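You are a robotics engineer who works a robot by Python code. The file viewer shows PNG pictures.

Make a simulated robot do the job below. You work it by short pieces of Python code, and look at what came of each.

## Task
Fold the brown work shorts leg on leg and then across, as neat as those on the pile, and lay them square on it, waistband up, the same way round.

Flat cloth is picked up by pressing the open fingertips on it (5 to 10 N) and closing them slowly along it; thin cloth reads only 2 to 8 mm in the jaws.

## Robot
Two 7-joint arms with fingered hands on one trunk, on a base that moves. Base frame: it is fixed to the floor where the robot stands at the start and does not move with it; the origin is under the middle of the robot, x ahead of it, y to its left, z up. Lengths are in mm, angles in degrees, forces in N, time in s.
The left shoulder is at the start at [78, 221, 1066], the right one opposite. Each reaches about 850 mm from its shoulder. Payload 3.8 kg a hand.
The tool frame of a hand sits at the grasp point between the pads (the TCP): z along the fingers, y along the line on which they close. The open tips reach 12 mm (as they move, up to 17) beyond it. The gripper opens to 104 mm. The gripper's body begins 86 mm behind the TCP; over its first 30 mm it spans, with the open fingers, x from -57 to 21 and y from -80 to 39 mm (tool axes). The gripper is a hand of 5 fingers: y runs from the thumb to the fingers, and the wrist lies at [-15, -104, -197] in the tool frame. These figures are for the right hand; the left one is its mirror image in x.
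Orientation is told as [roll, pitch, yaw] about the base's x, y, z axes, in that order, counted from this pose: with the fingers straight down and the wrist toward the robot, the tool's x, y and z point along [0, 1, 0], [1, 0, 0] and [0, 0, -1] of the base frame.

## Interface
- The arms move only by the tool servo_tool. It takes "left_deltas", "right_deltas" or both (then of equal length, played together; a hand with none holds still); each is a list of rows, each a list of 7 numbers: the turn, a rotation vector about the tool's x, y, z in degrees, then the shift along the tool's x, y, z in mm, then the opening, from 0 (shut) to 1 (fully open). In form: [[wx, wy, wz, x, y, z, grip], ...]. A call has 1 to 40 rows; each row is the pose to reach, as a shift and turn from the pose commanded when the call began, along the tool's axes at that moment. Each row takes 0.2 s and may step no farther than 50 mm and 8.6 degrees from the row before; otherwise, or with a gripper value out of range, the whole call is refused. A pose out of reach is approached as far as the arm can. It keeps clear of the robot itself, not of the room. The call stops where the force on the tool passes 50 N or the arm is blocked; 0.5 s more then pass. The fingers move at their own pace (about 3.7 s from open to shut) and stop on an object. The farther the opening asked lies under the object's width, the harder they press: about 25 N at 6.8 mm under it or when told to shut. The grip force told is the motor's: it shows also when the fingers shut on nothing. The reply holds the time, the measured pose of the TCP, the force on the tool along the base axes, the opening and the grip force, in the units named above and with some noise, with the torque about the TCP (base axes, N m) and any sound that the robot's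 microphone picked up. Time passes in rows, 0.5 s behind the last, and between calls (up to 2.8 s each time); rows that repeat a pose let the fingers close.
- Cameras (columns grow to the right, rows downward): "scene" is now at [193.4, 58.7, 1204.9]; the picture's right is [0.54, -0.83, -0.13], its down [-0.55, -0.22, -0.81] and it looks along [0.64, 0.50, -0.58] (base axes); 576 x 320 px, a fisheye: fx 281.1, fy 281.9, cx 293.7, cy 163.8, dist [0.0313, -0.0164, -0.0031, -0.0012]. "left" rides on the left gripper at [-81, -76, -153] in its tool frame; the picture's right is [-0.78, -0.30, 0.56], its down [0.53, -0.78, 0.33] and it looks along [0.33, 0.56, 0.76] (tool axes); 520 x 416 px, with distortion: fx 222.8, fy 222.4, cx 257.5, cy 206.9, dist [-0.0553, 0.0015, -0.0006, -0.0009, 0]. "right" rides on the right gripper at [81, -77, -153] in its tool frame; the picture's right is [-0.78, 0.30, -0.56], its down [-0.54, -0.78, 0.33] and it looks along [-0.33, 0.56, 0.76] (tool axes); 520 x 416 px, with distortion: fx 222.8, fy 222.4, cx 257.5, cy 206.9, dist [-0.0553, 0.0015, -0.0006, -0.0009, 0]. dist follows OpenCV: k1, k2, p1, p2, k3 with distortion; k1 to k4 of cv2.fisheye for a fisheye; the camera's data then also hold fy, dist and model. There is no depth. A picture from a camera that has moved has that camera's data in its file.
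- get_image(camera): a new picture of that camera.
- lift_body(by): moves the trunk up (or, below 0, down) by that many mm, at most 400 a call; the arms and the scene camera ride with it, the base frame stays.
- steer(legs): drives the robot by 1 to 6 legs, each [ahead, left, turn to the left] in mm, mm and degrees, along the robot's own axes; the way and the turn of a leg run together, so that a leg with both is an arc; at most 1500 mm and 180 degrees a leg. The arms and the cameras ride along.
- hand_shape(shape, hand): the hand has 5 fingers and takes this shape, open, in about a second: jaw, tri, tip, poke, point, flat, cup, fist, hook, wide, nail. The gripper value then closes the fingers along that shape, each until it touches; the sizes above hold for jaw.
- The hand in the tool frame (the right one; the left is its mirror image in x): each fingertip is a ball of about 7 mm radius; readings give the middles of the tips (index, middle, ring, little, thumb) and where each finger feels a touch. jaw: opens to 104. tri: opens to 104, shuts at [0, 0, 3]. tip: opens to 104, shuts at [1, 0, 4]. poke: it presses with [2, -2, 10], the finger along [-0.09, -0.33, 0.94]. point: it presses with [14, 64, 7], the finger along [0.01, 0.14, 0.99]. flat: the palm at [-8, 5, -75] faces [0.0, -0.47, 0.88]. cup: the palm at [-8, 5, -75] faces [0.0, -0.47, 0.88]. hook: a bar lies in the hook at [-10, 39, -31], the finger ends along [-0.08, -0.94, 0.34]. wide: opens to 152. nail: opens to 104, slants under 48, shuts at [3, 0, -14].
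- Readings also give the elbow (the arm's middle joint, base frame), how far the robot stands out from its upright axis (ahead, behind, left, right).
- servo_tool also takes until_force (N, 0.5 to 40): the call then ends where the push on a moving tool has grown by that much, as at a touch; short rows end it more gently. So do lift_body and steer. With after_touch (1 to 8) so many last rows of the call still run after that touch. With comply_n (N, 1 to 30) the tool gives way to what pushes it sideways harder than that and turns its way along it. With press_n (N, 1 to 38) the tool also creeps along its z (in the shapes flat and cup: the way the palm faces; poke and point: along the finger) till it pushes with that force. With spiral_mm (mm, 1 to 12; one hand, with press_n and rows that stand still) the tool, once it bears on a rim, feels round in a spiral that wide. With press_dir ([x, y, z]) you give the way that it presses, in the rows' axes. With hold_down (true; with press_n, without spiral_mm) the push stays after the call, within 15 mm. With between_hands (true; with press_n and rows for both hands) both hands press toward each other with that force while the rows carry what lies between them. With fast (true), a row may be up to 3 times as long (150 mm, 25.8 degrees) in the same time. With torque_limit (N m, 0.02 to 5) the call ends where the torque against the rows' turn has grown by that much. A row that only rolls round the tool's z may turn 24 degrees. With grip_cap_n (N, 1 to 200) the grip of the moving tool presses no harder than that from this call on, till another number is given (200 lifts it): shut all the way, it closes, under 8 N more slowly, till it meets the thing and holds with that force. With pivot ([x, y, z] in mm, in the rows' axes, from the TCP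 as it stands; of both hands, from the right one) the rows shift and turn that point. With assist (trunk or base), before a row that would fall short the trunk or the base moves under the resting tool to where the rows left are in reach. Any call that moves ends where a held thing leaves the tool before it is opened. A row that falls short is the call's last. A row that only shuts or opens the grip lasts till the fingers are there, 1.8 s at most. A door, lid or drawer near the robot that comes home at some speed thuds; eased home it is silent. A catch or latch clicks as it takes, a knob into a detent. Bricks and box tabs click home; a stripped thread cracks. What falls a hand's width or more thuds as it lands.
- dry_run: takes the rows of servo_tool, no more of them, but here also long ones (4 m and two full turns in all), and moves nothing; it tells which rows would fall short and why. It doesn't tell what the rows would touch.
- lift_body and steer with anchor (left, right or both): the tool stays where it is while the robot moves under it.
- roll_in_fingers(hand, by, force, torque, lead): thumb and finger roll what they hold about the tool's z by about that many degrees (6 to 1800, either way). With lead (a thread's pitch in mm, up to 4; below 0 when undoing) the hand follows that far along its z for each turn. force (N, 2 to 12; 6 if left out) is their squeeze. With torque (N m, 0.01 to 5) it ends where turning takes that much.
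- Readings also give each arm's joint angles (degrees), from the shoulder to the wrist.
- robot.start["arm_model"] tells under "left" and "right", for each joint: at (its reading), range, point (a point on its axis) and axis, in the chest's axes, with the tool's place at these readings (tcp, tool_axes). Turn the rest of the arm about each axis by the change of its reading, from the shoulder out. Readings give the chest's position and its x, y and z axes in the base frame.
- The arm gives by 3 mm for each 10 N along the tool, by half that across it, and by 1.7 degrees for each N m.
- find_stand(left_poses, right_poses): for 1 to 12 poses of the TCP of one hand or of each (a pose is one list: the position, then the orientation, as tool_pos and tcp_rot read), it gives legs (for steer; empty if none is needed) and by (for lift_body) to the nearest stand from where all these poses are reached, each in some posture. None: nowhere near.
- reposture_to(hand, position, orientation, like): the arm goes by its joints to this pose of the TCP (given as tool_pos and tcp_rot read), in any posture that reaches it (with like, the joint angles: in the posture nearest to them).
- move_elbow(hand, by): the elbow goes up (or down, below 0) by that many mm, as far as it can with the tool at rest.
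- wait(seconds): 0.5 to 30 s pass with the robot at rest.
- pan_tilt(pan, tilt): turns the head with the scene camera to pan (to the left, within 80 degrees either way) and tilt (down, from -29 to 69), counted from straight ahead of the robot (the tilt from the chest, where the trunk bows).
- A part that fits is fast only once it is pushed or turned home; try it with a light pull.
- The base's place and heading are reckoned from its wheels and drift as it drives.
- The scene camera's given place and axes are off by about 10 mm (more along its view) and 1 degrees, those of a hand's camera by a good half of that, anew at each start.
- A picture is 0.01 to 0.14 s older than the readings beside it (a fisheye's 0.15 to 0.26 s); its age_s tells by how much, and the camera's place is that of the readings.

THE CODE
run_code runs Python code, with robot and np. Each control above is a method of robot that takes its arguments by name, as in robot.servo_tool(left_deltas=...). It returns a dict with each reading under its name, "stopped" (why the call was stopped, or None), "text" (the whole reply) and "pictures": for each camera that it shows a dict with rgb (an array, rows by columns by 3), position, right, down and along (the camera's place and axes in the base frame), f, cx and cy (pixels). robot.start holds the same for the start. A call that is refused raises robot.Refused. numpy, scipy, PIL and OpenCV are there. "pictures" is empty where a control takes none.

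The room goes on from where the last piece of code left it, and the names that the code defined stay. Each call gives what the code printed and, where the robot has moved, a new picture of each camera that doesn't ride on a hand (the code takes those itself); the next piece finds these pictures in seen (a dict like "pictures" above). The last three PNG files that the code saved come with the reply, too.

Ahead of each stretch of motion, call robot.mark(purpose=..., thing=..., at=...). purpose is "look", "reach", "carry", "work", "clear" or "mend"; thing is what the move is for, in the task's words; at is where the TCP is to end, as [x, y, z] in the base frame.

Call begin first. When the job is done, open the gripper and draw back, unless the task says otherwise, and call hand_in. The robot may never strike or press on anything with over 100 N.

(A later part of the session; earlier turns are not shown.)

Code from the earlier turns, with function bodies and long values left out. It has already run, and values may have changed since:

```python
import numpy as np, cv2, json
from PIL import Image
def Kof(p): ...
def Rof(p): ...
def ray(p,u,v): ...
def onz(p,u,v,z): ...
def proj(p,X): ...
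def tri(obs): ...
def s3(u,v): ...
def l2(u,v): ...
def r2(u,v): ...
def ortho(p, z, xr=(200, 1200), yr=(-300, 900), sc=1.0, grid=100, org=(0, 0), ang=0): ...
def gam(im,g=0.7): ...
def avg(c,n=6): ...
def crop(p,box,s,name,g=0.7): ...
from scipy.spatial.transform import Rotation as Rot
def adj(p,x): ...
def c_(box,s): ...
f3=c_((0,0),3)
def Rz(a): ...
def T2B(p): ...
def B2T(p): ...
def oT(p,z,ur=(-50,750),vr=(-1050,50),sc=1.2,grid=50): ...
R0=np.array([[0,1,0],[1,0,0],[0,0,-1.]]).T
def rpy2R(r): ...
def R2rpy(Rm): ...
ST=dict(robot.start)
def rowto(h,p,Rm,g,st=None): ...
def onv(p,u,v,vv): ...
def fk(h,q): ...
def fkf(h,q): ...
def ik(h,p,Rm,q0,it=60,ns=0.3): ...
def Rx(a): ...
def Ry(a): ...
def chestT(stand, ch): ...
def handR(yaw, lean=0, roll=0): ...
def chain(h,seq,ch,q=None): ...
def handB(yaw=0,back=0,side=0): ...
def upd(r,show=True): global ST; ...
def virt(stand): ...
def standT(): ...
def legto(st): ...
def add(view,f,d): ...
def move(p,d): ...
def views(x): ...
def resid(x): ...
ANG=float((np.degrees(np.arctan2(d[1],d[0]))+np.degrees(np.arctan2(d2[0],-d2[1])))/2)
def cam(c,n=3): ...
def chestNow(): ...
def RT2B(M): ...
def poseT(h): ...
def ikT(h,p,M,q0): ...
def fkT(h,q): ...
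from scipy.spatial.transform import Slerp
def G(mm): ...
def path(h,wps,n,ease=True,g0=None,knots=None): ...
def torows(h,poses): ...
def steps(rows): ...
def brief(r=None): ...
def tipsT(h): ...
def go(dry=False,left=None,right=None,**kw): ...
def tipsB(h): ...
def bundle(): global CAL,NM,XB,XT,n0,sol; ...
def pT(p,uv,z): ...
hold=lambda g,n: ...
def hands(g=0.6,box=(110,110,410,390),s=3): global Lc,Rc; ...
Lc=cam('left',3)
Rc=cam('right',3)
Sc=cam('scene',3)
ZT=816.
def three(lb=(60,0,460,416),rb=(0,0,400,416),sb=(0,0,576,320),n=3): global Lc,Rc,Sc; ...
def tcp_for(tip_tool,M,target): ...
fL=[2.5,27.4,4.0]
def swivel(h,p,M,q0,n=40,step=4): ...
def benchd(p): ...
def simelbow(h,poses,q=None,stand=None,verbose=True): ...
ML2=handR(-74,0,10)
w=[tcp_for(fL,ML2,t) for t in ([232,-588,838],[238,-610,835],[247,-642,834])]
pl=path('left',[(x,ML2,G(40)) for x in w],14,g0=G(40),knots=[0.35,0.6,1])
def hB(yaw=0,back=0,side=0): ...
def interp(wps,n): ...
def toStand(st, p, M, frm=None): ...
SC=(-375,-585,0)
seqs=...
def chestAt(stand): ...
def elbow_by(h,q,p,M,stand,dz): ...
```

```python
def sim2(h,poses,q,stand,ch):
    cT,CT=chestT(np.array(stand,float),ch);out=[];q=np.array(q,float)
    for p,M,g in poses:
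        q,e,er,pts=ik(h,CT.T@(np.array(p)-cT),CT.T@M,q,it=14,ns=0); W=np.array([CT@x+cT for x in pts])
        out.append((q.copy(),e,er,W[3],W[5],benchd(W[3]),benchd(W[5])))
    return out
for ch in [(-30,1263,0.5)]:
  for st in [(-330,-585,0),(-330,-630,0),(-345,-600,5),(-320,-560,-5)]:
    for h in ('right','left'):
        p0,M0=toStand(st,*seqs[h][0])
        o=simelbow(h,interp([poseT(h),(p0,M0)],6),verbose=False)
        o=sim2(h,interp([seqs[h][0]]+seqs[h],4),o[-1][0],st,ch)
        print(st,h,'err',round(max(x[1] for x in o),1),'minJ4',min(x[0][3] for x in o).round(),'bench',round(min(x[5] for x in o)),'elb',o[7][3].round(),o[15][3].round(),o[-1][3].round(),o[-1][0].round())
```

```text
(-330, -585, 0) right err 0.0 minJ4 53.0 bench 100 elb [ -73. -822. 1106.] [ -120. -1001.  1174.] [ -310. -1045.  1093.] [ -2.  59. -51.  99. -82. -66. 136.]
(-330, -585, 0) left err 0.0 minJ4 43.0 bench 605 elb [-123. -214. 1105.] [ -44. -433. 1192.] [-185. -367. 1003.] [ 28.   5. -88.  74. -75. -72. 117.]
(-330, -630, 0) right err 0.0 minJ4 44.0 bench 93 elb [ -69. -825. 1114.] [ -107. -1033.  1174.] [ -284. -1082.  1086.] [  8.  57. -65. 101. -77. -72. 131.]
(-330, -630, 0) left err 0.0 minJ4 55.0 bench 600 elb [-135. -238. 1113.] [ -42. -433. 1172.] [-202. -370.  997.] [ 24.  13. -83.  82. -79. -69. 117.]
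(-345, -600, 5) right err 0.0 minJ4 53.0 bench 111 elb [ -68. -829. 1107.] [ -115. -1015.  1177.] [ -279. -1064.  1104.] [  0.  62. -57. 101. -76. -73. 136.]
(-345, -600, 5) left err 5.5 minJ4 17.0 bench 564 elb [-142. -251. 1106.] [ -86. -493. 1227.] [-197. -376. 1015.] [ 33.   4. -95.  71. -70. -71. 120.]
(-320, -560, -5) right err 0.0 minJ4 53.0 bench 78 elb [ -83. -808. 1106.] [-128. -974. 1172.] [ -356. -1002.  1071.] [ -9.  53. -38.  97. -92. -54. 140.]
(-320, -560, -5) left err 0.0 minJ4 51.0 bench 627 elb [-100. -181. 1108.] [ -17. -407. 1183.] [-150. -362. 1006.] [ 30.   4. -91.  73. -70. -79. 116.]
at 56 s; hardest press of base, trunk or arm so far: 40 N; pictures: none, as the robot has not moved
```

```python
SC=(-335,-595,2)
robot.mark(purpose='reach',thing='shorts at mid-length, for the fold across',at=[round(x) for x in T2B([258,-400,835])])
pL0,ML0=toStand(SC,[240,-385,900],hB(7,0,-6));pR0,MR0=toStand(SC,[262,-615,900],hB(7,0,4))
print(pL0.round(),pR0.round())
p,M=poseT('left')
pl=path('left',[(p+[0,8,36],M,G(44)),([300,-420,915],Rz(-35)@R0,G(70)),(pL0,ML0,G(90))],20,g0=G(40),knots=[0.14,0.6,1])
pr=path('right',[([520,-520,922],handR(50,8,4),G(55)),(pR0,MR0,G(90))],20,g0=G(40),knots=[0.45,1])
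for h,pp in(('left',pl),('right',pr)): o=simelbow(h,pp)
go(True,left=pl,right=pr)
```

```text
[ 353. -232.  900.] [ 428. -450.  900.]
  left [ 67   9 -80  95  63 -69  -8] err 0.0 0.0 elb [  70. -258. 1039.] wr [ 222. -549. 1064.] bench 748 461
  left [ 69  12 -77 101  63 -72  -2] err 0.0 0.0 elb [  68. -239. 1050.] wr [ 217. -529. 1097.] bench 768 487
  left [ 67  29 -70 109  60 -69   9] err 0.0 0.0 elb [  24. -166. 1053.] wr [ 218. -426. 1113.] bench 841 591
  left [ 63  43 -63 110  55 -65  23] err 0.0 0.0 elb [ -30. -116. 1060.] wr [ 222. -321. 1110.] bench 892 694
  left [ 60  48 -59 106  46 -68  45] err 0.0 0.0 elb [ -53. -101. 1063.] wr [ 231. -263. 1102.] bench 907 750
  left [ 60  48 -58 101  42 -70  54] err 0.0 0.0 elb [ -56. -100. 1062.] wr [ 243. -235. 1095.] bench 908 777
  min bench elbow/wrist 748 461 max err 0.0
  right [ 71  29 -56  65  68 -56 -23] err 0.0 0.0 elb [ 214. -818. 1077.] wr [ 472. -616. 1111.] bench 205 465
  right [ 71  30 -56  68  64 -57 -15] err 0.0 0.0 elb [ 213. -823. 1076.] wr [ 464. -613. 1113.] bench 200 463
  right [ 70  32 -57  74  59 -59  -3] err 0.0 0.0 elb [ 210. -833. 1073.] wr [ 444. -606. 1114.] bench 190 461
  right [ 67  32 -58  82  49 -64  21] err 0.0 0.0 elb [ 205. -836. 1063.] wr [ 407. -580. 1109.] bench 183 468
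  right [ 65  29 -60  88  40 -70  42] err 0.0 0.0 elb [ 202. -821. 1050.] wr [ 364. -538. 1100.] bench 193 493
  right [ 64  26 -61  91  35 -75  51] err 0.0 0.0 elb [ 201. -808. 1043.] wr [ 340. -514. 1096.] bench 204 510
  min bench elbow/wrist 183 461 max err 0.0
{'left_deltas': (np.float64(35.5), np.float64(8.5)), 'right_deltas': (np.float64(13.6), np.float64(3.6))}
every row is in reach
left fingertips at the last pose, as now bent (base frame): [[707.0, 561.0, 896.0], [695.0, 574.0, 894.0], [684.0, 586.0, 896.0], [675.0, 600.0, 907.0], [663.0, 528.0, 896.0]]
right fingertips at the last pose, as now bent (base frame): [[851.0, 397.0, 897.0], [863.0, 385.0, 896.0], [875.0, 374.0, 899.0], [887.0, 362.0, 909.0], [815.0, 355.0, 897.0]]
at 56 s; hardest press of base, trunk or arm so far: 40 N; pictures: scene
```

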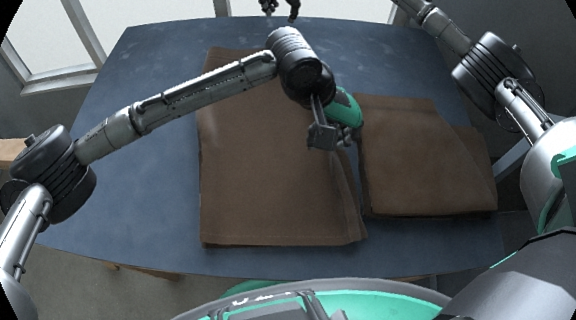

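```python
def spheres(h,p,M):
    s=1 if h=='right' else -1
    S_=[([81,-77,-153],26),([90,-88,-172],24),([50,-85,-175],18),([-15,-104,-197],58),([-15,-72,-153],48),([-17,-35,-105],48),([-17,10,-70],42),([-15,35,-25],35),([0,-55,-50],24)]
    return np.array([np.array(p)+M@(np.array(c,float)*[s,1,1]) for c,r in S_]),np.array([r for c,r in S_])
def handgap(pl,pr):
    g=[]
    for a,b in zip(pl,pr):
        A,ra=spheres('left',a[0],a[1]);B,rb=spheres('right',b[0],b[1])
        g.append(round((np.linalg.norm(A[:,None]-B[None],axis=2)-ra[:,None]-rb[None]).min()))
    return g
pl=path('left',[(p+[0,8,36],M,G(44)),([300,-420,915],Rz(-35)@R0,G(70)),(pL0,ML0,G(90))],21,g0=G(40),knots=[0.14,0.6,1])
pr=path('right',[([520,-520,922],handR(50,8,4),G(55)),(pR0,MR0,G(90))],21,g0=G(40),knots=[0.45,1])
g=handgap(pl,pr);print(g)
assert min(g)>20
go(left=pl,right=pr)
Sa1=cam('scene',3)
r=upd(robot.steer(legs=[legto(SC)]),False);print(r['stopped'],standT())
r=upd(robot.lift_body(by=80),False);print(r['stopped'])
r=upd(robot.pan_tilt(pan=-12,tilt=42),False);brief(r);print(ST['chest position'],ST['chest axes'])
three(lb=(0,0,520,416),rb=(0,0,520,416))
```

```text
[90, 89, 89, 89, 92, 91, 84, 75, 69, 62, 62, 68, 77, 87, 89, 73, 60, 49, 41, 36, 34]
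stopped: None t 61.1
left T [ 354.3 -231.3  899.2] z [ 0.04 -0.1  -0.99] y [0.94 0.35 0.  ] F [-0.3  0.  -0.2] gap 91.1 gf 0.1 q [ 59  48 -57 101  42 -70  54] elb [ -55. -101. 1059.]
right T [ 427.7 -450.2  899.7] z [-0.02  0.06 -1.  ] y [0.94 0.35 0.  ] F [-0.3 -0.3 -0.3] gap 90.4 gf 0.1 q [ 65  27 -62  91  36 -75  52] elb [ 203. -808. 1045.]
   left_fingertips: [[-6.2, 52.4, 4.3], [11.1, 51.2, 4.3], [27.5, 52.6, 1.1], [43.2, 52.1, -17.2], [0.0, -53.6, 2.6]]
   right_fingertips: [[5.6, 51.8, 4.1], [-10.8, 51.8, 3.8], [-28.0, 51.7, 1.7], [-42.2, 49.5, -15.3], [-1.5, -52.5, 2.9]]
   left joints allow a turn about the tool's z of: [130.0, -130.0]
   right joints allow a turn about the tool's z of: [100.0, -110.0]
   hardest press of base, trunk or arm so far: 40 N
   stops so far: 2
None [-338.11091892 -592.77243456    1.95313368]
None
stopped: None t 66.0
left T [ 238.1 -388.4  979. ] z [ 0.01 -0.11 -0.99] y [ 0.99  0.12 -0.  ] F [-0.1  0.4 -0.2] gap 91.1 gf 0.1 q [ 43  35 -37  96  32 -76  41] elb [-147. -212. 1086.]
right T [ 260.7 -616.5  979.9] z [-0.01  0.07 -1.  ] y [ 0.99  0.12 -0.  ] F [-0.4 -0.4 -0.4] gap 90.4 gf 0.0 q [ 49  15 -42  85  23 -79  36] elb [ -79. -862. 1078.]
   left_fingertips: [[-6.2, 52.4, 4.3], [11.1, 51.2, 4.3], [27.5, 52.6, 1.1], [43.2, 52.1, -17.2], [0.0, -53.6, 2.6]]
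   right_fingertips: [[5.6, 51.8, 4.1], [-10.8, 51.8, 3.8], [-28.0, 51.7, 1.7], [-42.2, 49.5, -15.3], [-1.5, -52.5, 2.9]]
   hardest press of base, trunk or arm so far: 40 N
   stops so far: 2
[171.3, -61.0, 1260.6] [[0.9067, 0.4195, -0.043], [-0.4199, 0.9076, 0.0], [0.039, 0.0181, 0.9991]]
at 66 s; hardest press of base, trunk or arm so far: 40 N; pictures: scene, a.png, b.png, c.png
```

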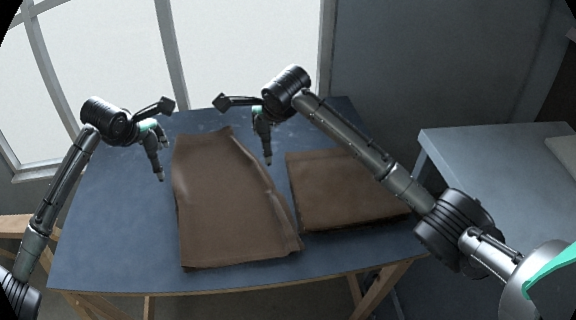

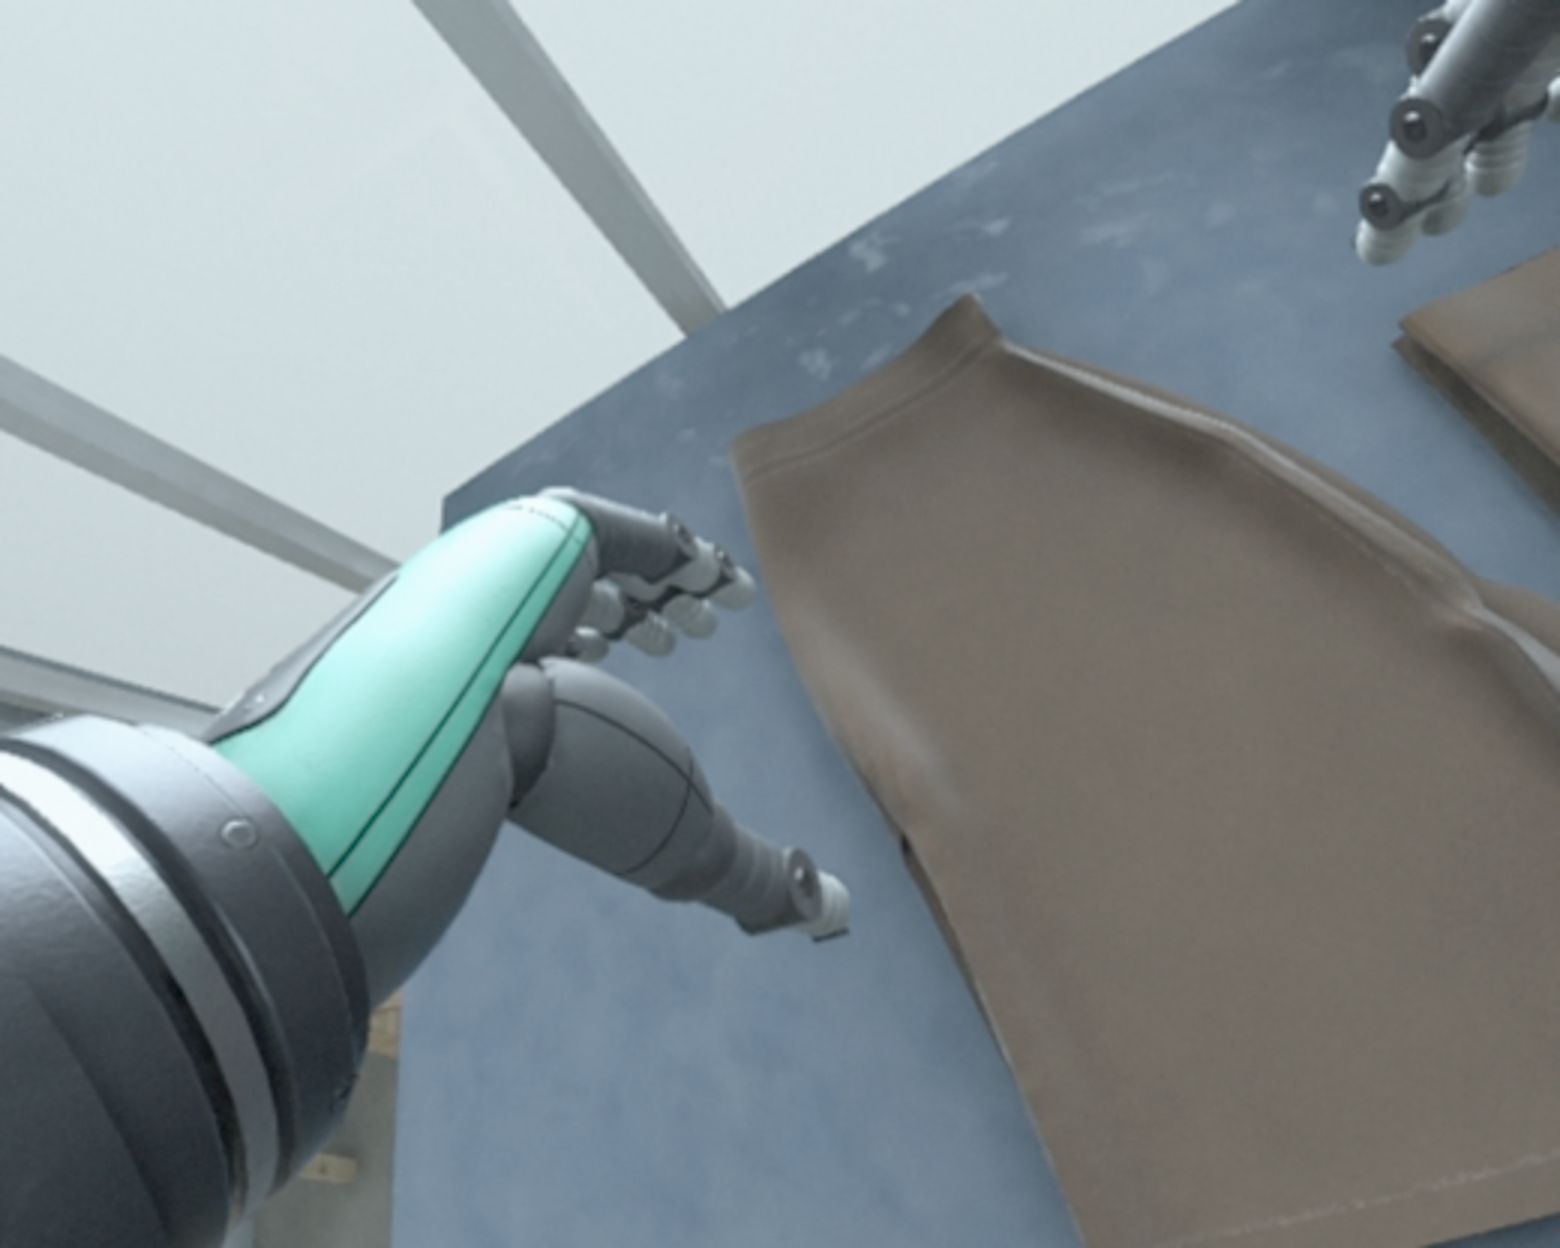

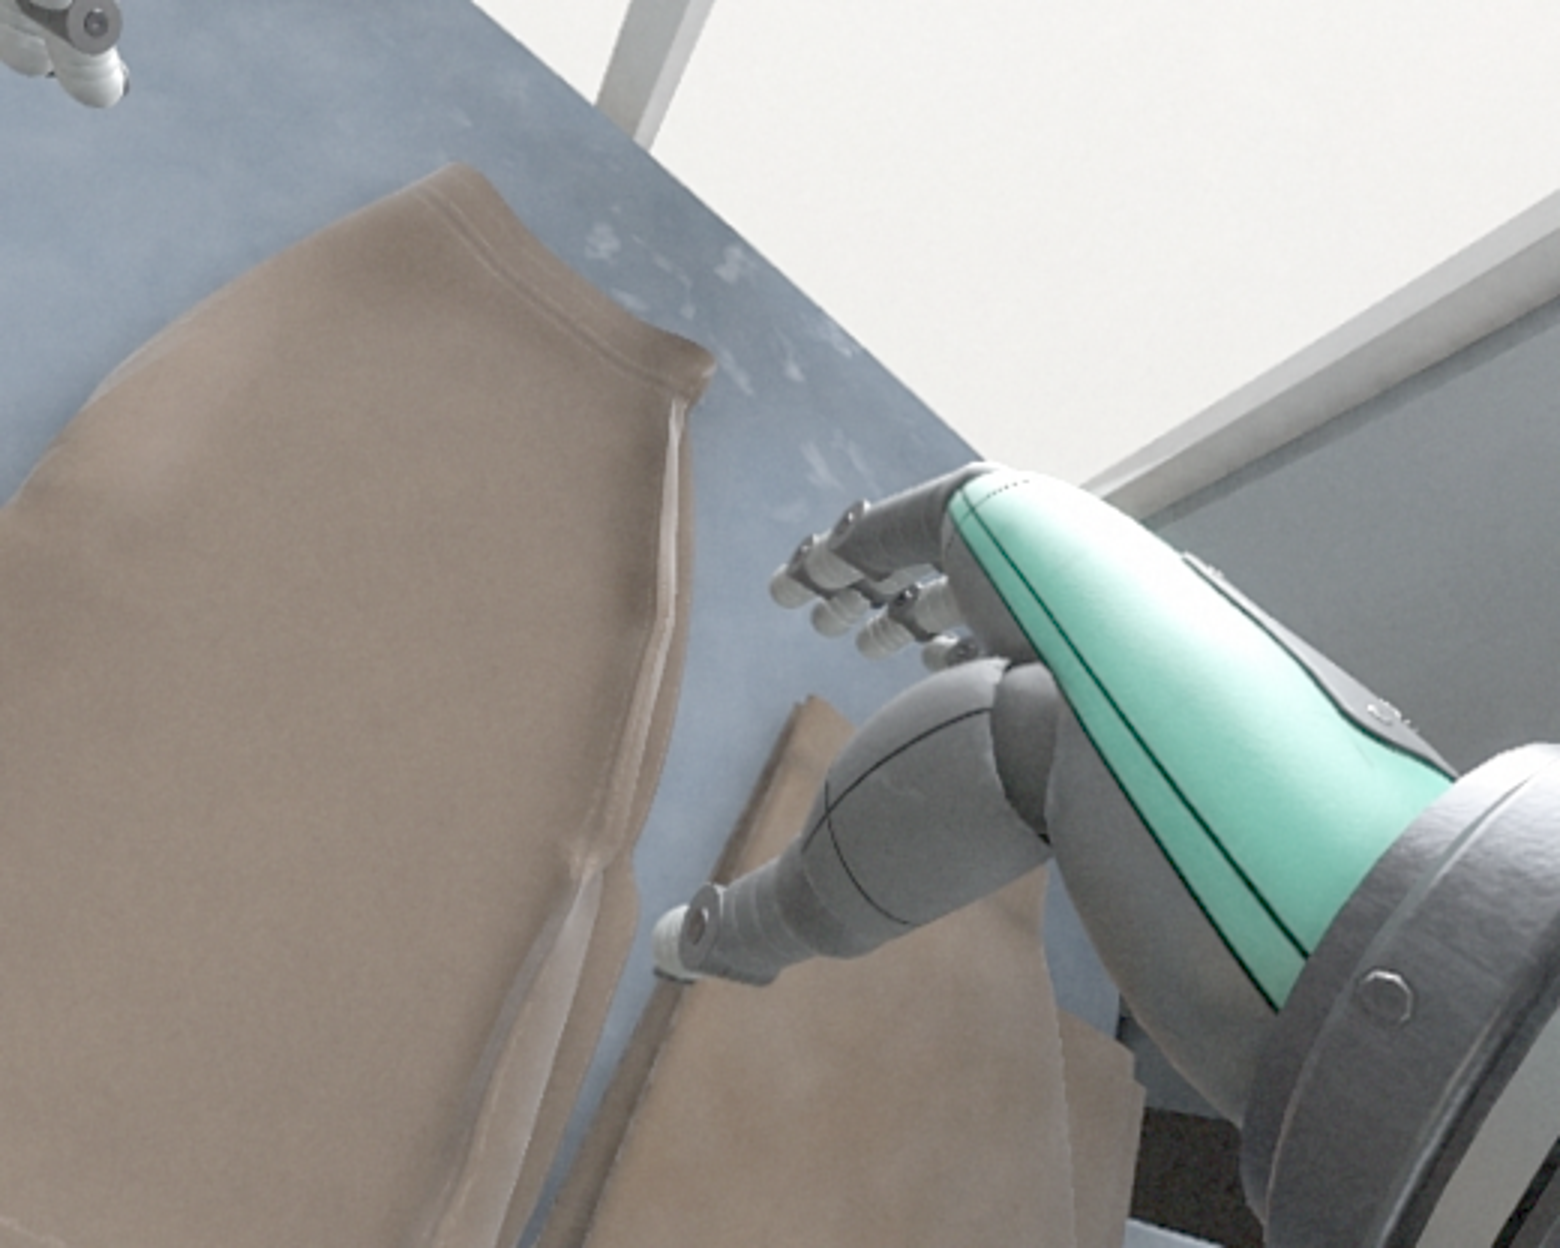

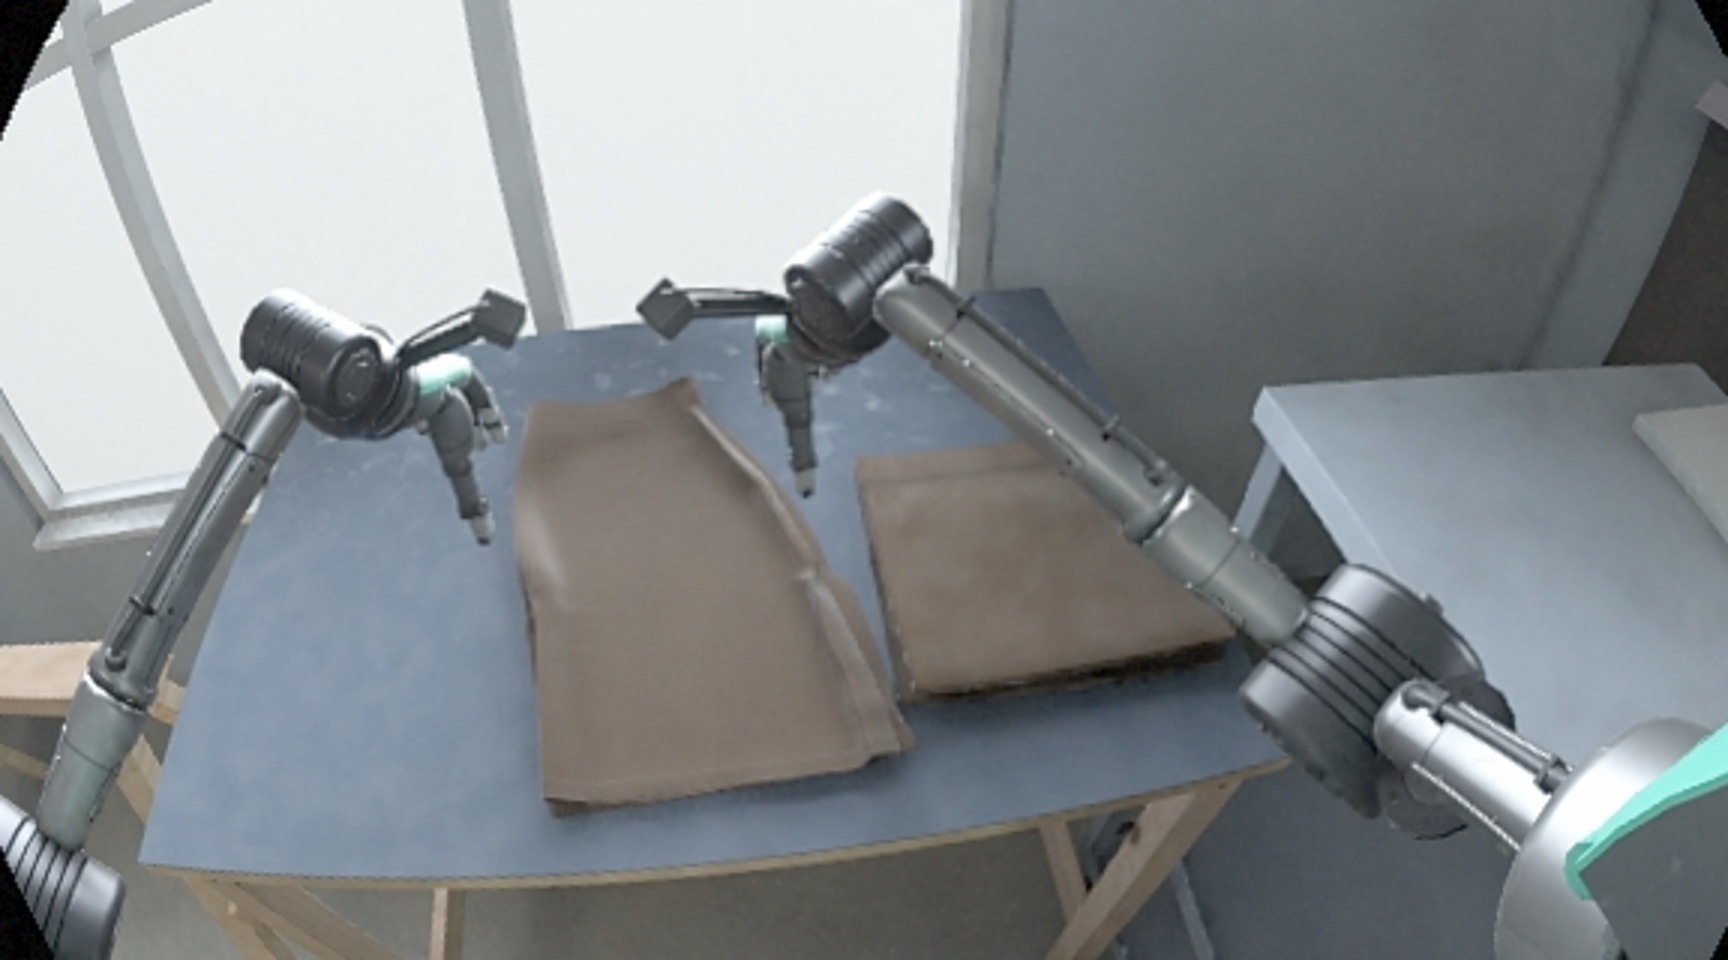

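```python
print('tableNL',pT(Sc,f3(138,864),ZT).round(1),'tableFR',pT(Sc,f3(1043,288),ZT).round(1))
for n,obs in {'waist side':[(Sc,f3(690,378)),(Lc,f3(970,294)),(Rc,f3(713,354))],'waist fold':[(Sc,f3(530,404)),(Lc,f3(731,443)),(Rc,f3(458,164))],
 'pileFL':[(Sc,f3(856,459)),(Lc,f3(1400,323)),(Rc,f3(812,695))],'crotch low':[(Sc,f3(530,630)),(Lc,f3(903,845))],'notch top':[(Sc,f3(808,574)),(Lc,f3(1475,618)),(Rc,f3(588,868))],
 'bench':[(Sc,f3(1265,387))]}.items():
    if len(obs)>1:
        X,res=tri([(p,*uv) for p,uv in obs]);print(n,B2T(X).round(1),np.round(res,1))
    else: print(n,pT(obs[0][0],obs[0][1],993).round())
kw=dict(ur=(0,620),vr=(-760,-280),sc=1.6)
Image.fromarray(np.hstack([gam(oT(Sa1,828,**kw)),gam(oT(Sc,828,**kw))])).save('a.png')
Image.fromarray(np.hstack([gam(oT(Lc,828,**kw)),gam(oT(Rc,830,**kw))])).save('b.png')
Image.fromarray(np.hstack([gam(oT(S,846,ur=(50,450),vr=(-1030,-640),sc=2)) for S in (Sa1,Sc)])).save('c.png')
```

```text
tableNL [ -3.5  -1.4 816. ] tableFR [ 701.5 -983.5  816. ]
waist side [ 509.5 -524.9  856.8] [1.1 5.5 6. ]
waist fold [ 515.9 -343.9  840.8] [2.9 4.8 3.5]
pileFL [ 371.8 -683.1  837.7] [2.3 6.2 3.9]
crotch low [ 225.9 -374.7  815. ] [1.5 1.5]
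notch top [ 234.9 -623.   839. ] [1.3 4.6 3.8]
bench [  246. -1013.   993.]
at 66 s; hardest press of base, trunk or arm so far: 40 N; pictures: a.png, b.png, c.png
```

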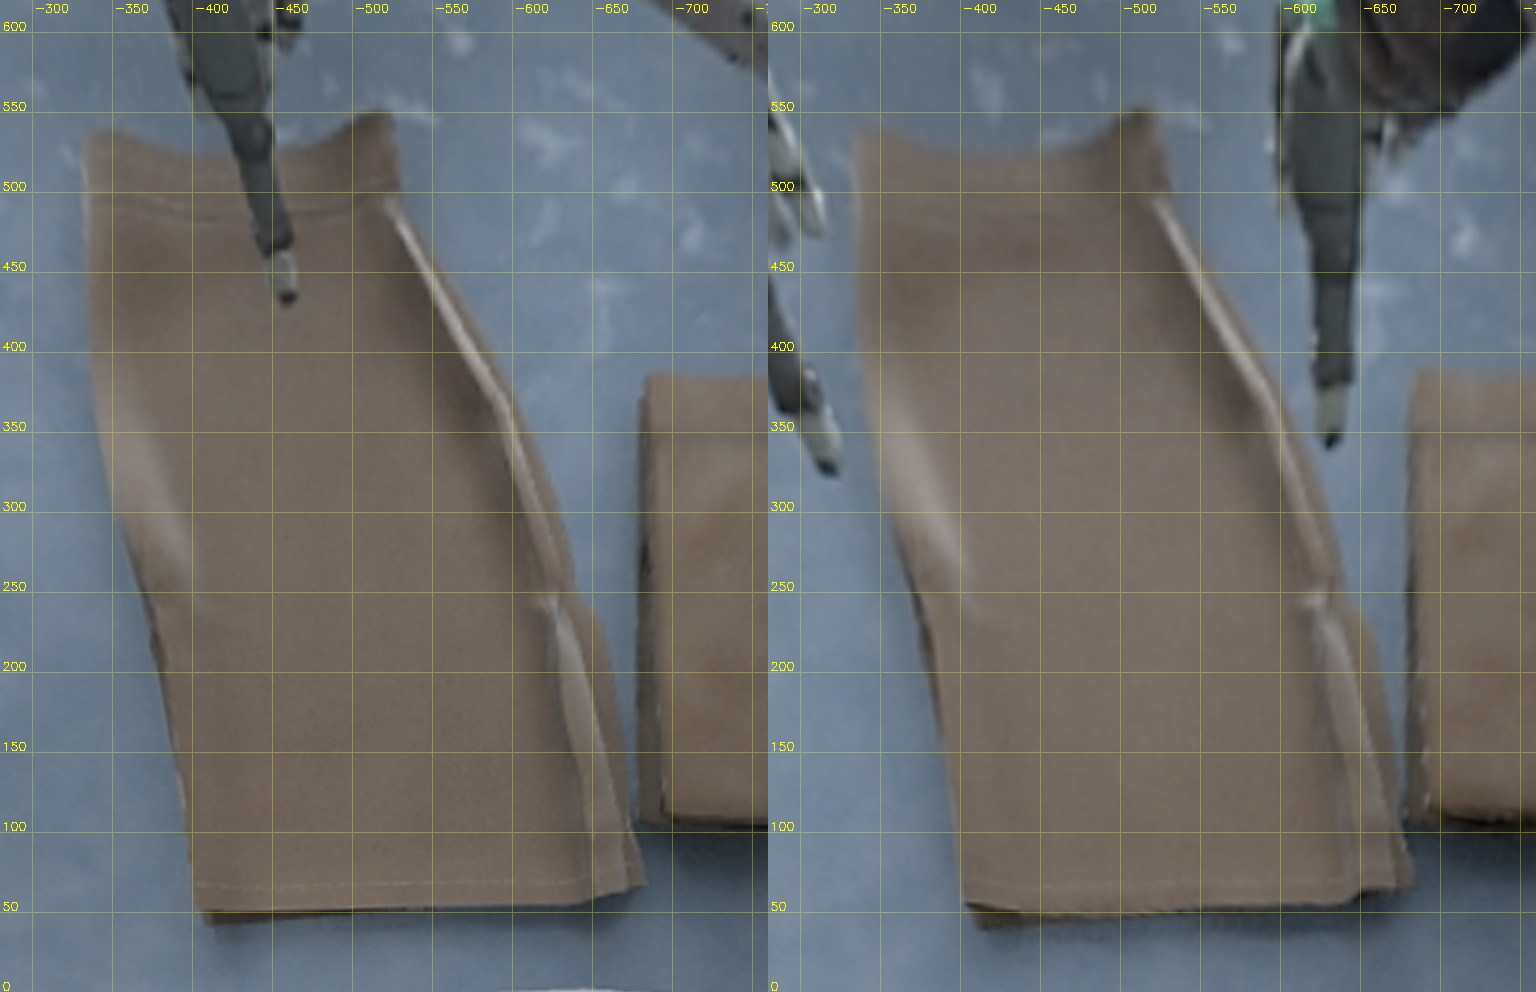

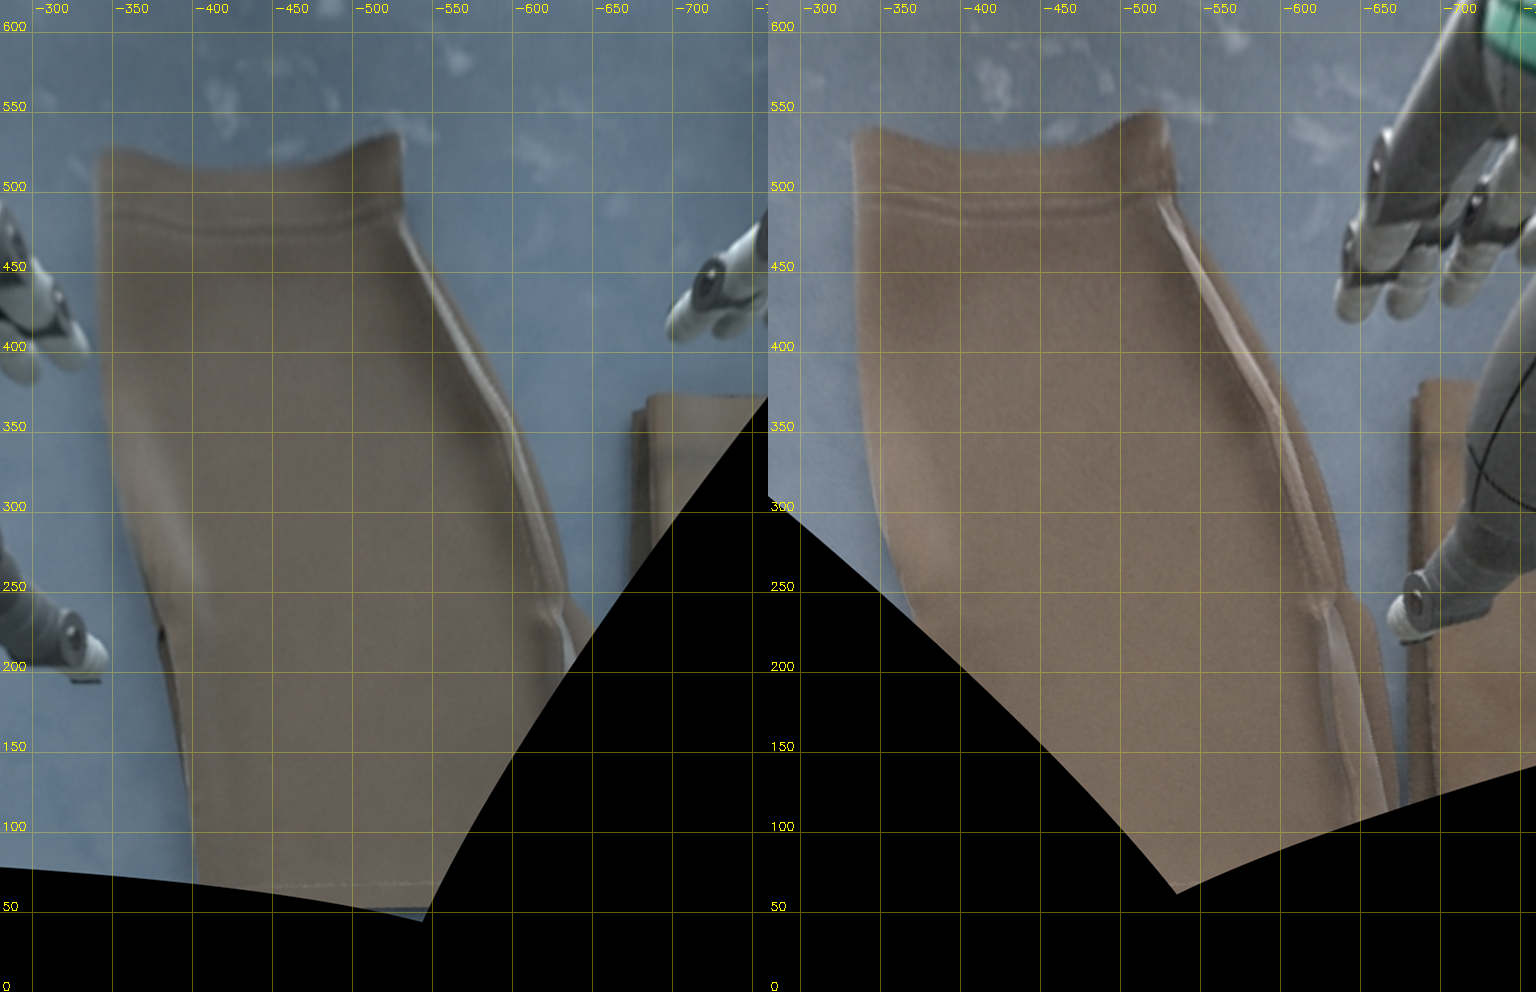

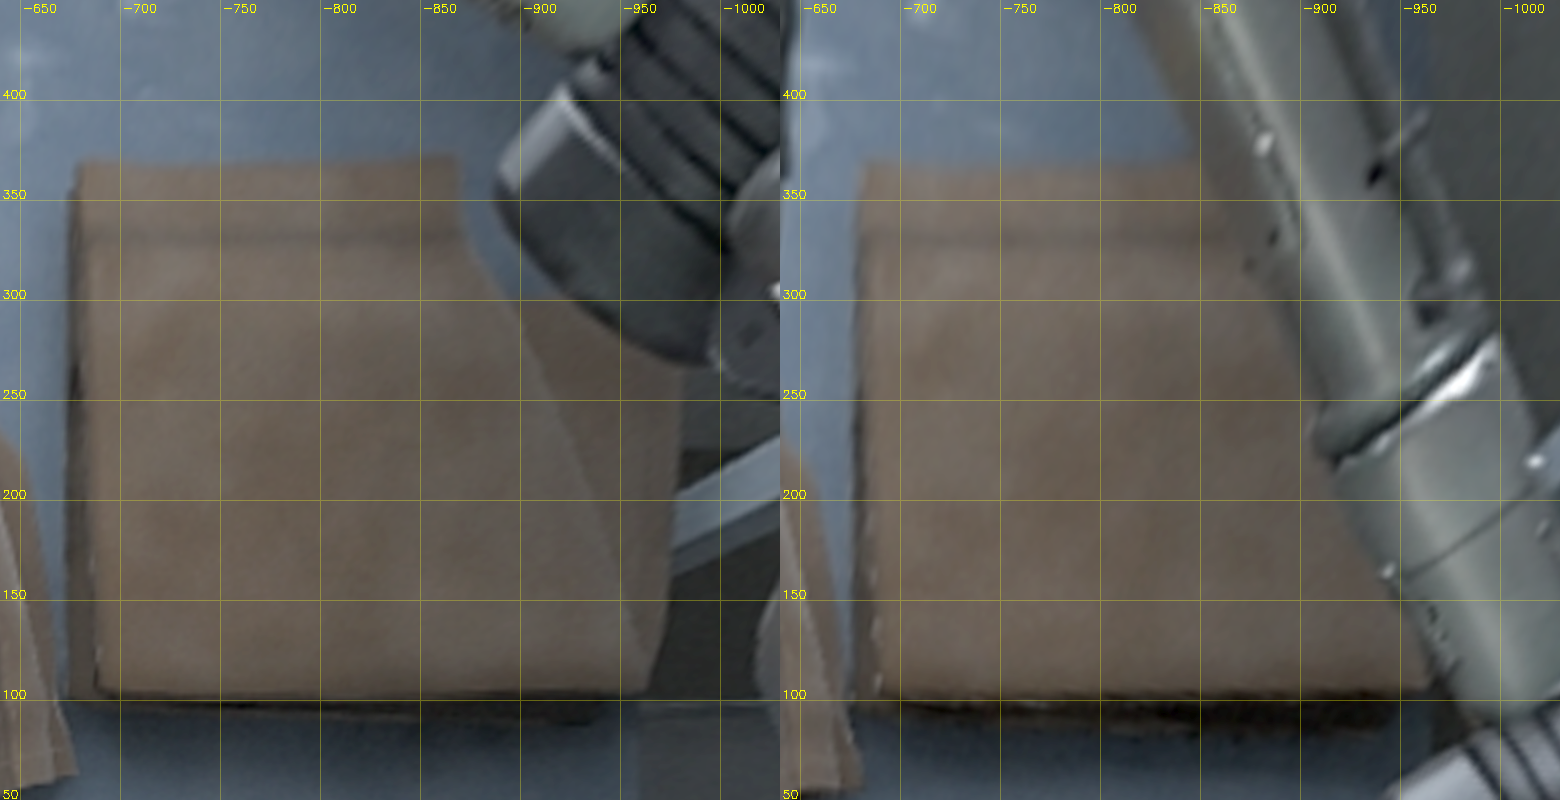

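```python
YW=3.5
gL=np.array([264.,-408]);gR=np.array([275.,-584])
MgL=hB(YW,1.5,-14);MgR=hB(YW,1.5,8)
pl=path('left',[([258,-404,880],MgL,G(82)),([*gL,843],MgL,G(80))],11,g0=G(90))
pr=path('right',[([272,-590,880],MgR,G(82)),([*gR,843],MgR,G(80))],11,g0=G(90))
print(handgap(pl,pr))
oL=simelbow('left',pl);oR=simelbow('right',pr)
def hC(yaw,back,side): return Rz(yaw)@Ry(-back)@Rx(side)@R0
D=-330
carL=[([*gL,835],MgL),([272,-412,990],hC(2,12,-14)),([300,-450,1125],hC(0,30,-14)),([400,-408+D,1125],hC(-6,45,-16)),([270,-408+D,990],hC(-6,52,-18)),([135,-408+D,872],hC(-6,60,-18))]
carR=[([*gR,835],MgR),([278,-588,990],hC(2,12,8)),([300,-626,1125],hC(0,30,8)),([400,-584+D,1125],hC(-6,45,4)),([270,-584+D,990],hC(-6,52,2)),([135,-584+D,872],hC(-6,60,2))]
print(handgap(interp(carL,2),interp(carR,2)))
o=simelbow('left',interp(carL,4),q=oL[-1][0])
for dz in(0,80,140,200):
    o=simelbow('right',interp(carR[:3],4),q=oR[-1][0],verbose=False)
    q=elbow_by('right',o[-1][0],*carR[2],standT(),dz) if dz else o[-1][0]
    o2=simelbow('right',interp(carR[2:],4),q=q,verbose=False)
    print(dz,o[-1][3].round(),[(x[3].round().tolist(),round(x[5]),round(x[6])) for x in o2[3::4]],o2[0][0].round(),o2[-1][0].round())
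```

```text
[31, 30, 29, 27, 27, 26, 27, 25, 21, 19, 17]
  left [ 42  35 -37  95  32 -75  41] err 0.0 0.0 elb [-149. -213. 1083.] wr [ 132. -364. 1166.] bench 797 664
  left [ 40  34 -37  92  32 -70  40] err 0.0 0.0 elb [-154. -217. 1075.] wr [ 135. -361. 1141.] bench 792 661
  left [ 38  33 -37  89  32 -64  38] err 0.0 0.0 elb [-159. -223. 1066.] wr [ 139. -356. 1109.] bench 785 659
  left [ 36  31 -37  84  34 -57  36] err 0.0 0.0 elb [-162. -230. 1058.] wr [ 144. -351. 1074.] bench 777 659
  left [ 36  29 -37  79  33 -53  34] err 0.0 0.0 elb [-162. -240. 1052.] wr [ 148. -351. 1046.] bench 768 656
  left [ 36  28 -38  76  33 -50  33] err 0.0 0.0 elb [-160. -246. 1049.] wr [ 151. -353. 1028.] bench 761 653
  left [ 36  28 -38  76  33 -50  33] err 0.0 0.0 elb [-160. -246. 1049.] wr [ 151. -353. 1028.] bench 761 653
  min bench elbow/wrist 761 653 max err 0.0
  right [ 49  14 -42  84  22 -78  37] err 0.0 0.0 elb [ -81. -859. 1076.] wr [ 161. -656. 1168.] bench 168 390
  right [ 47  13 -43  81  20 -74  38] err 0.0 0.0 elb [ -85. -854. 1069.] wr [ 163. -651. 1144.] bench 169 385
  right [ 45  12 -44  78  18 -69  40] err 0.0 0.0 elb [ -91. -846. 1061.] wr [ 164. -645. 1113.] bench 173 380
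  right [ 44  10 -44  73  16 -64  42] err 0.0 0.0 elb [ -97. -838. 1054.] wr [ 165. -640. 1079.] bench 178 375
  right [ 43   8 -45  68  14 -59  43] err 0.0 0.0 elb [ -99. -830. 1051.] wr [ 167. -635. 1052.] bench 185 374
  right [ 43   7 -46  65  14 -56  43] err 0.0 0.0 elb [-100. -823. 1050.] wr [ 168. -632. 1033.] bench 190 375
  right [ 43   7 -46  65  14 -56  43] err 0.0 0.0 elb [-100. -823. 1050.] wr [ 168. -632. 1033.] bench 190 375
  min bench elbow/wrist 168 374 max err 0.0
[17, 17, 17, 17, 16, 12, 12, 12, 12, 12]
  left [ 36  30 -37  81  32 -52  35] err 0.0 0.0 elb [-163. -237. 1053.] wr [ 145. -354. 1053.] bench 770 654
  left [ 40  34 -33  98  30 -59  38] err 0.0 0.0 elb [-154. -216. 1076.] wr [ 124. -363. 1174.] bench 793 667
  left [ 49  21 -37  94  14 -53  42] err 0.0 0.0 elb [-106. -277. 1085.] wr [ 136. -453. 1222.] bench 734 598
  left [ 56 -10 -47  56 -26 -28  67] err 0.0 0.0 elb [ -80. -435. 1105.] wr [ 170. -646. 1142.] bench 581 388
  left [ 20  -8 -42  76 -81 -21  96] err 0.0 0.0 elb [-214. -428.  992.] wr [  36. -641.  983.] bench 577 364
  left [  12    1  -58   73 -112  -39  131] err 0.0 0.0 elb [-258. -393.  973.] wr [ -67. -641.  873.] bench 612 364
  min bench elbow/wrist 577 364 max err 0.0
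0 [ -82. -880. 1081.] [([-125.0, -988.0, 1106.0], 114, 214), ([-276.0, -954.0, 1002.0], 52, 99), ([-380.0, -793.0, 976.0], 212, 93)] [ 46.  26. -34. 100.   6. -62.  45.] [-17.  -7.  23.  99. -43.  26.  44.]
80 [ -82. -880. 1081.] [([-124.0, -1029.0, 1174.0], 181, 214), ([-232.0, -1059.0, 1115.0], 122, 99), ([-309.0, -1049.0, 1083.0], 90, 92)] [ 66.  41. -62. 100.  14. -59.  67.] [ -9.  57. -37.  99. -89. -56. 141.]
140 [ -82. -880. 1081.] [([-121.0, -1038.0, 1214.0], 221, 214), ([-203.0, -1073.0, 1166.0], 173, 99), ([-246.0, -1068.0, 1123.0], 130, 92)] [ 82.  45. -82. 100.  17. -56.  80.] [ 20.  66. -75.  99. -76. -71. 143.]
200 [ -82. -880. 1081.] [([-115.0, -1038.0, 1251.0], 258, 214), ([-184.0, -1074.0, 1196.0], 203, 99), ([-214.0, -1068.0, 1142.0], 149, 92)] [  98.   44. -102.  100.   20.  -52.   92.] [ 39.  66. -99.  99. -70. -78. 145.]
at 66 s; hardest press of base, trunk or arm so far: 40 N; pictures: none, as the robot has not moved
```

```python
def armclear(o):
    e,w=o[3],o[4]
    return min(benchd(e)-88,min(benchd(e+(w-e)*t) for t in np.linspace(0.15,0.85,8))-35,benchd(w)-62)
MgL=hB(YW,2.5,-14);MgR=hB(YW,1.6,8)
def carry(D=-330,p1=42,p2=56):
    cl=[([*gL,835],MgL),([264,-408,990],hC(YW,12,-14)),([262,-408,1130],hC(YW,25,-14)),([400,-408+D,1120],hC(0,p1,-14)),([270,-408+D,990],hC(0,(p1+p2)/2,-14)),([135,-408+D,872],hC(0,p2,-14))]
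    cr=[([*gR,835],MgR),([275,-584,990],hC(YW,12,8)),([273,-584,1130],hC(YW,25,8)),([400,-584+D,1120],hC(0,p1,8)),([270,-584+D,990],hC(0,(p1+p2)/2,8)),([135,-584+D,872],hC(0,p2,8))]
    return {'left':cl,'right':cr}
car=carry();q1={}
for h,o0 in(('left',oL),('right',oR)): q1[h]=simelbow(h,interp(car[h][:3],4),q=o0[-1][0],verbose=False)[-1][0]
for st in [(-295,-505,-25),(-280,-480,-30),(-300,-520,-18),(-270,-470,-22)]:
  for p1,p2 in((40,42),(45,56)):
    car=carry(p1=p1,p2=p2)
    for h in('right','left'):
        p0,M0=toStand(standT(),*car[h][2],frm=np.array(st,float))
        o=simelbow(h,interp([(p0,M0)]+car[h][3:],6),q=q1[h],stand=st,verbose=False)
        Q=np.array([x[0] for x in o])
        print(st,p2,h,'err',round(max(x[1] for x in o),1),'clear',round(min(armclear(x) for x in o)),'minJ4',Q[:,3].min().round(),'min|J6|',np.abs(Q[:,5]).min().round(),'maxstep',np.abs(np.diff(Q,axis=0)).max().round(),o[-1][3].round(),Q[-1].round())
```

```text
(-295, -505, -25) 42 right err 0.0 clear -13 minJ4 30.0 min|J6| 12.0 maxstep 39.0 [-383. -869. 1009.] [  7.  31. -16.  87. 108. -20. -74.]
(-295, -505, -25) 42 left err 0.0 clear 267 minJ4 75.0 min|J6| 63.0 maxstep 9.0 [ -86. -350.  983.] [ 20.   7. -66.  86. -61. -77. 101.]
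(-295, -505, -25) 56 right err 0.0 clear -13 minJ4 34.0 min|J6| 15.0 maxstep 49.0 [-354. -787.  974.] [   5.   11.    4.   78.  118.  -39. -104.]
(-295, -505, -25) 56 left err 0.0 clear 267 minJ4 76.0 min|J6| 60.0 maxstep 10.0 [ -96. -360.  982.] [ 19.   5. -68.  76. -79. -78. 110.]
(-280, -480, -30) 42 right err 1090.6 clear -13 minJ4 3.0 min|J6| 16.0 maxstep 97.0 [-258. -953. 1217.] [  88.   40. -144.   81.  100.   46.    5.]
(-280, -480, -30) 42 left err 0.0 clear 267 minJ4 79.0 min|J6| 66.0 maxstep 9.0 [ -60. -349.  984.] [ 20.   6. -65.  85. -62. -82. 102.]
(-280, -480, -30) 56 right err 1239.9 clear 93 minJ4 3.0 min|J6| 12.0 maxstep 167.0 [-380. -524. 1014.] [ -15.  -22. -111.    3. -100. -101.  171.]
(-280, -480, -30) 56 left err 0.0 clear 267 minJ4 74.0 min|J6| 65.0 maxstep 10.0 [ -70. -360.  983.] [ 20.   3. -68.  74. -78. -83. 110.]
(-300, -520, -18) 42 right err 0.0 clear -13 minJ4 51.0 min|J6| 2.0 maxstep 25.0 [-367. -978. 1090.] [ 13.  57. -42.  93.  63.  12.  -4.]
(-300, -520, -18) 42 left err 0.0 clear 267 minJ4 68.0 min|J6| 58.0 maxstep 11.0 [-111. -352.  985.] [ 21.   5. -68.  85. -61. -73. 100.]
(-300, -520, -18) 56 right err 0.0 clear -13 minJ4 53.0 min|J6| 3.0 maxstep 36.0 [-333. -989. 1105.] [ 29.  58. -70.  84.  69.  41.  -4.]
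(-300, -520, -18) 56 left err 0.0 clear 267 minJ4 69.0 min|J6| 55.0 maxstep 11.0 [-119. -362.  983.] [ 20.   3. -71.  75. -79. -74. 111.]
(-270, -470, -22) 42 right err 0.0 clear -13 minJ4 46.0 min|J6| 17.0 maxstep 30.0 [-371. -834. 1009.] [ -0.  32.  -4.  88. 111. -26. -77.]
(-270, -470, -22) 42 left err 0.0 clear 267 minJ4 69.0 min|J6| 64.0 maxstep 11.0 [ -69. -350.  992.] [ 24.  -1. -73.  78. -60. -80. 103.]
(-270, -470, -22) 56 right err 0.0 clear -13 minJ4 48.0 min|J6| 18.0 maxstep 39.0 [-339. -766.  977.] [   1.   14.   11.   79.  120.  -44. -103.]
(-270, -470, -22) 56 left err 0.0 clear 267 minJ4 67.0 min|J6| 61.0 maxstep 12.0 [ -80. -363.  992.] [ 24.  -4. -76.  67. -76. -82. 112.]
at 66 s; hardest press of base, trunk or arm so far: 40 N; pictures: none, as the robot has not moved
```

```python
sL,sR=-16,4
MgL=hB(YW,2.8,sL);MgR=hB(YW,1.2,sR)
def carry(D=-325,p1=42,p2=52,yw=-9):
    cl=[([*gL,835],MgL),([264,-408,990],hC(YW,12,sL)),([262,-408,1130],hC(YW,25,sL)),([400,-408+D,1120],hC(yw,p1,sL)),([270,-408+D,990],hC(yw,(p1+p2)/2,sL)),([135,-408+D,872],hC(yw,p2,sL))]
    cr=[([*gR,835],MgR),([275,-584,990],hC(YW,12,sR)),([273,-584,1130],hC(YW,25,sR)),([400,-584+D,1120],hC(yw,p1,sR)),([270,-584+D,990],hC(yw,(p1+p2)/2,sR)),([135,-584+D,872],hC(yw,p2,sR))]
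    return {'left':cl,'right':cr}
pl=path('left',[([258,-404,880],MgL,G(82)),([*gL,843],MgL,G(80))],11,g0=G(90))
pr=path('right',[([272,-590,880],MgR,G(82)),([*gR,843],MgR,G(80))],11,g0=G(90))
print(handgap(pl,pr))
oL=simelbow('left',pl,verbose=False);oR=simelbow('right',pr,verbose=False)
car=carry();print(handgap(interp(car['left'],2),interp(car['right'],2)))
for h,o0 in(('left',oL),('right',oR)): q1[h]=simelbow(h,interp(car[h][:3],4),q=o0[-1][0],verbose=False)[-1][0]
for st in [(-275,-475,-23),(-260,-440,-25),(-270,-430,-20),(-250,-440,-30)]:
    rows={}
    for h in('right','left'):
        p0,M0=toStand(standT(),*car[h][2],frm=np.array(st,float))
        o=simelbow(h,interp([(p0,M0)]+car[h][3:],8),q=q1[h],stand=st,verbose=False)
        Q=np.array([x[0] for x in o])
        print(st,h,'err',round(max(x[1] for x in o),1),'clear',[round(armclear(x)) for x in o[7::4]],'minJ4',Q[:,3].min().round(),'min|J6|',np.abs(Q[:,5]).min().round(),'maxstep',np.abs(np.diff(Q,axis=0)).max().round(),o[-1][3].round(),Q[-1].round())
        rows[h]=[(p,M,0) for p,M in car[h][:3]]+[(*toStand(st,p,M),0) for p,M in car[h][3:]]
    print(robot.dry_run(left_deltas=torows('left',rows['left']),right_deltas=torows('right',rows['right']))['text'].split('left fingertips')[0])
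```

```text
[31, 29, 27, 25, 23, 22, 21, 19, 16, 13, 11]
[12, 13, 13, 13, 12, 12, 12, 12, 12, 12]
(-275, -475, -23) right err 0.0 clear [119, 64, 51, 40, 40] minJ4 56.0 min|J6| 1.0 maxstep 12.0 [-392. -836. 1010.] [ -2.  34. -16.  90.  14.  13.  19.]
(-275, -475, -23) left err 0.0 clear [358, 329, 313, 311, 311] minJ4 77.0 min|J6| 52.0 maxstep 6.0 [ -92. -312.  977.] [ 16.   6. -66.  81. -79. -65. 109.]
every row is in reach

(-260, -440, -25) right err 0.0 clear [144, 90, 53, 40, 40] minJ4 52.0 min|J6| 0.0 maxstep 18.0 [-382. -839. 1038.] [  4.  43. -26.  86.  33.  18.  11.]
(-260, -440, -25) left err 0.0 clear [358, 329, 313, 311, 311] minJ4 75.0 min|J6| 55.0 maxstep 7.0 [ -65. -313.  984.] [ 20.   1. -70.  75. -76. -70. 110.]
every row is in reach

(-270, -430, -20) right err 0.0 clear [140, 89, 53, 40, 40] minJ4 55.0 min|J6| 1.0 maxstep 17.0 [-380. -836. 1041.] [ -2.  44. -18.  86.  32.  19.  12.]
(-270, -430, -20) left err 0.0 clear [358, 329, 313, 311, 311] minJ4 63.0 min|J6| 49.0 maxstep 10.0 [ -81. -316.  993.] [ 24.  -4. -73.  68. -75. -67. 112.]
every row is in reach

(-250, -440, -30) right err 0.0 clear [161, 100, 53, 40, 40] minJ4 46.0 min|J6| 1.0 maxstep 23.0 [-379. -843. 1046.] [ 13.  44. -38.  83.  40.  20.   7.]
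(-250, -440, -30) left err 0.0 clear [358, 329, 313, 311, 311] minJ4 79.0 min|J6| 59.0 maxstep 7.0 [ -45. -312.  980.] [ 18.   4. -68.  79. -77. -73. 109.]
every row is in reach
at 66 s; hardest press of base, trunk or arm so far: 40 N; pictures: scene
```

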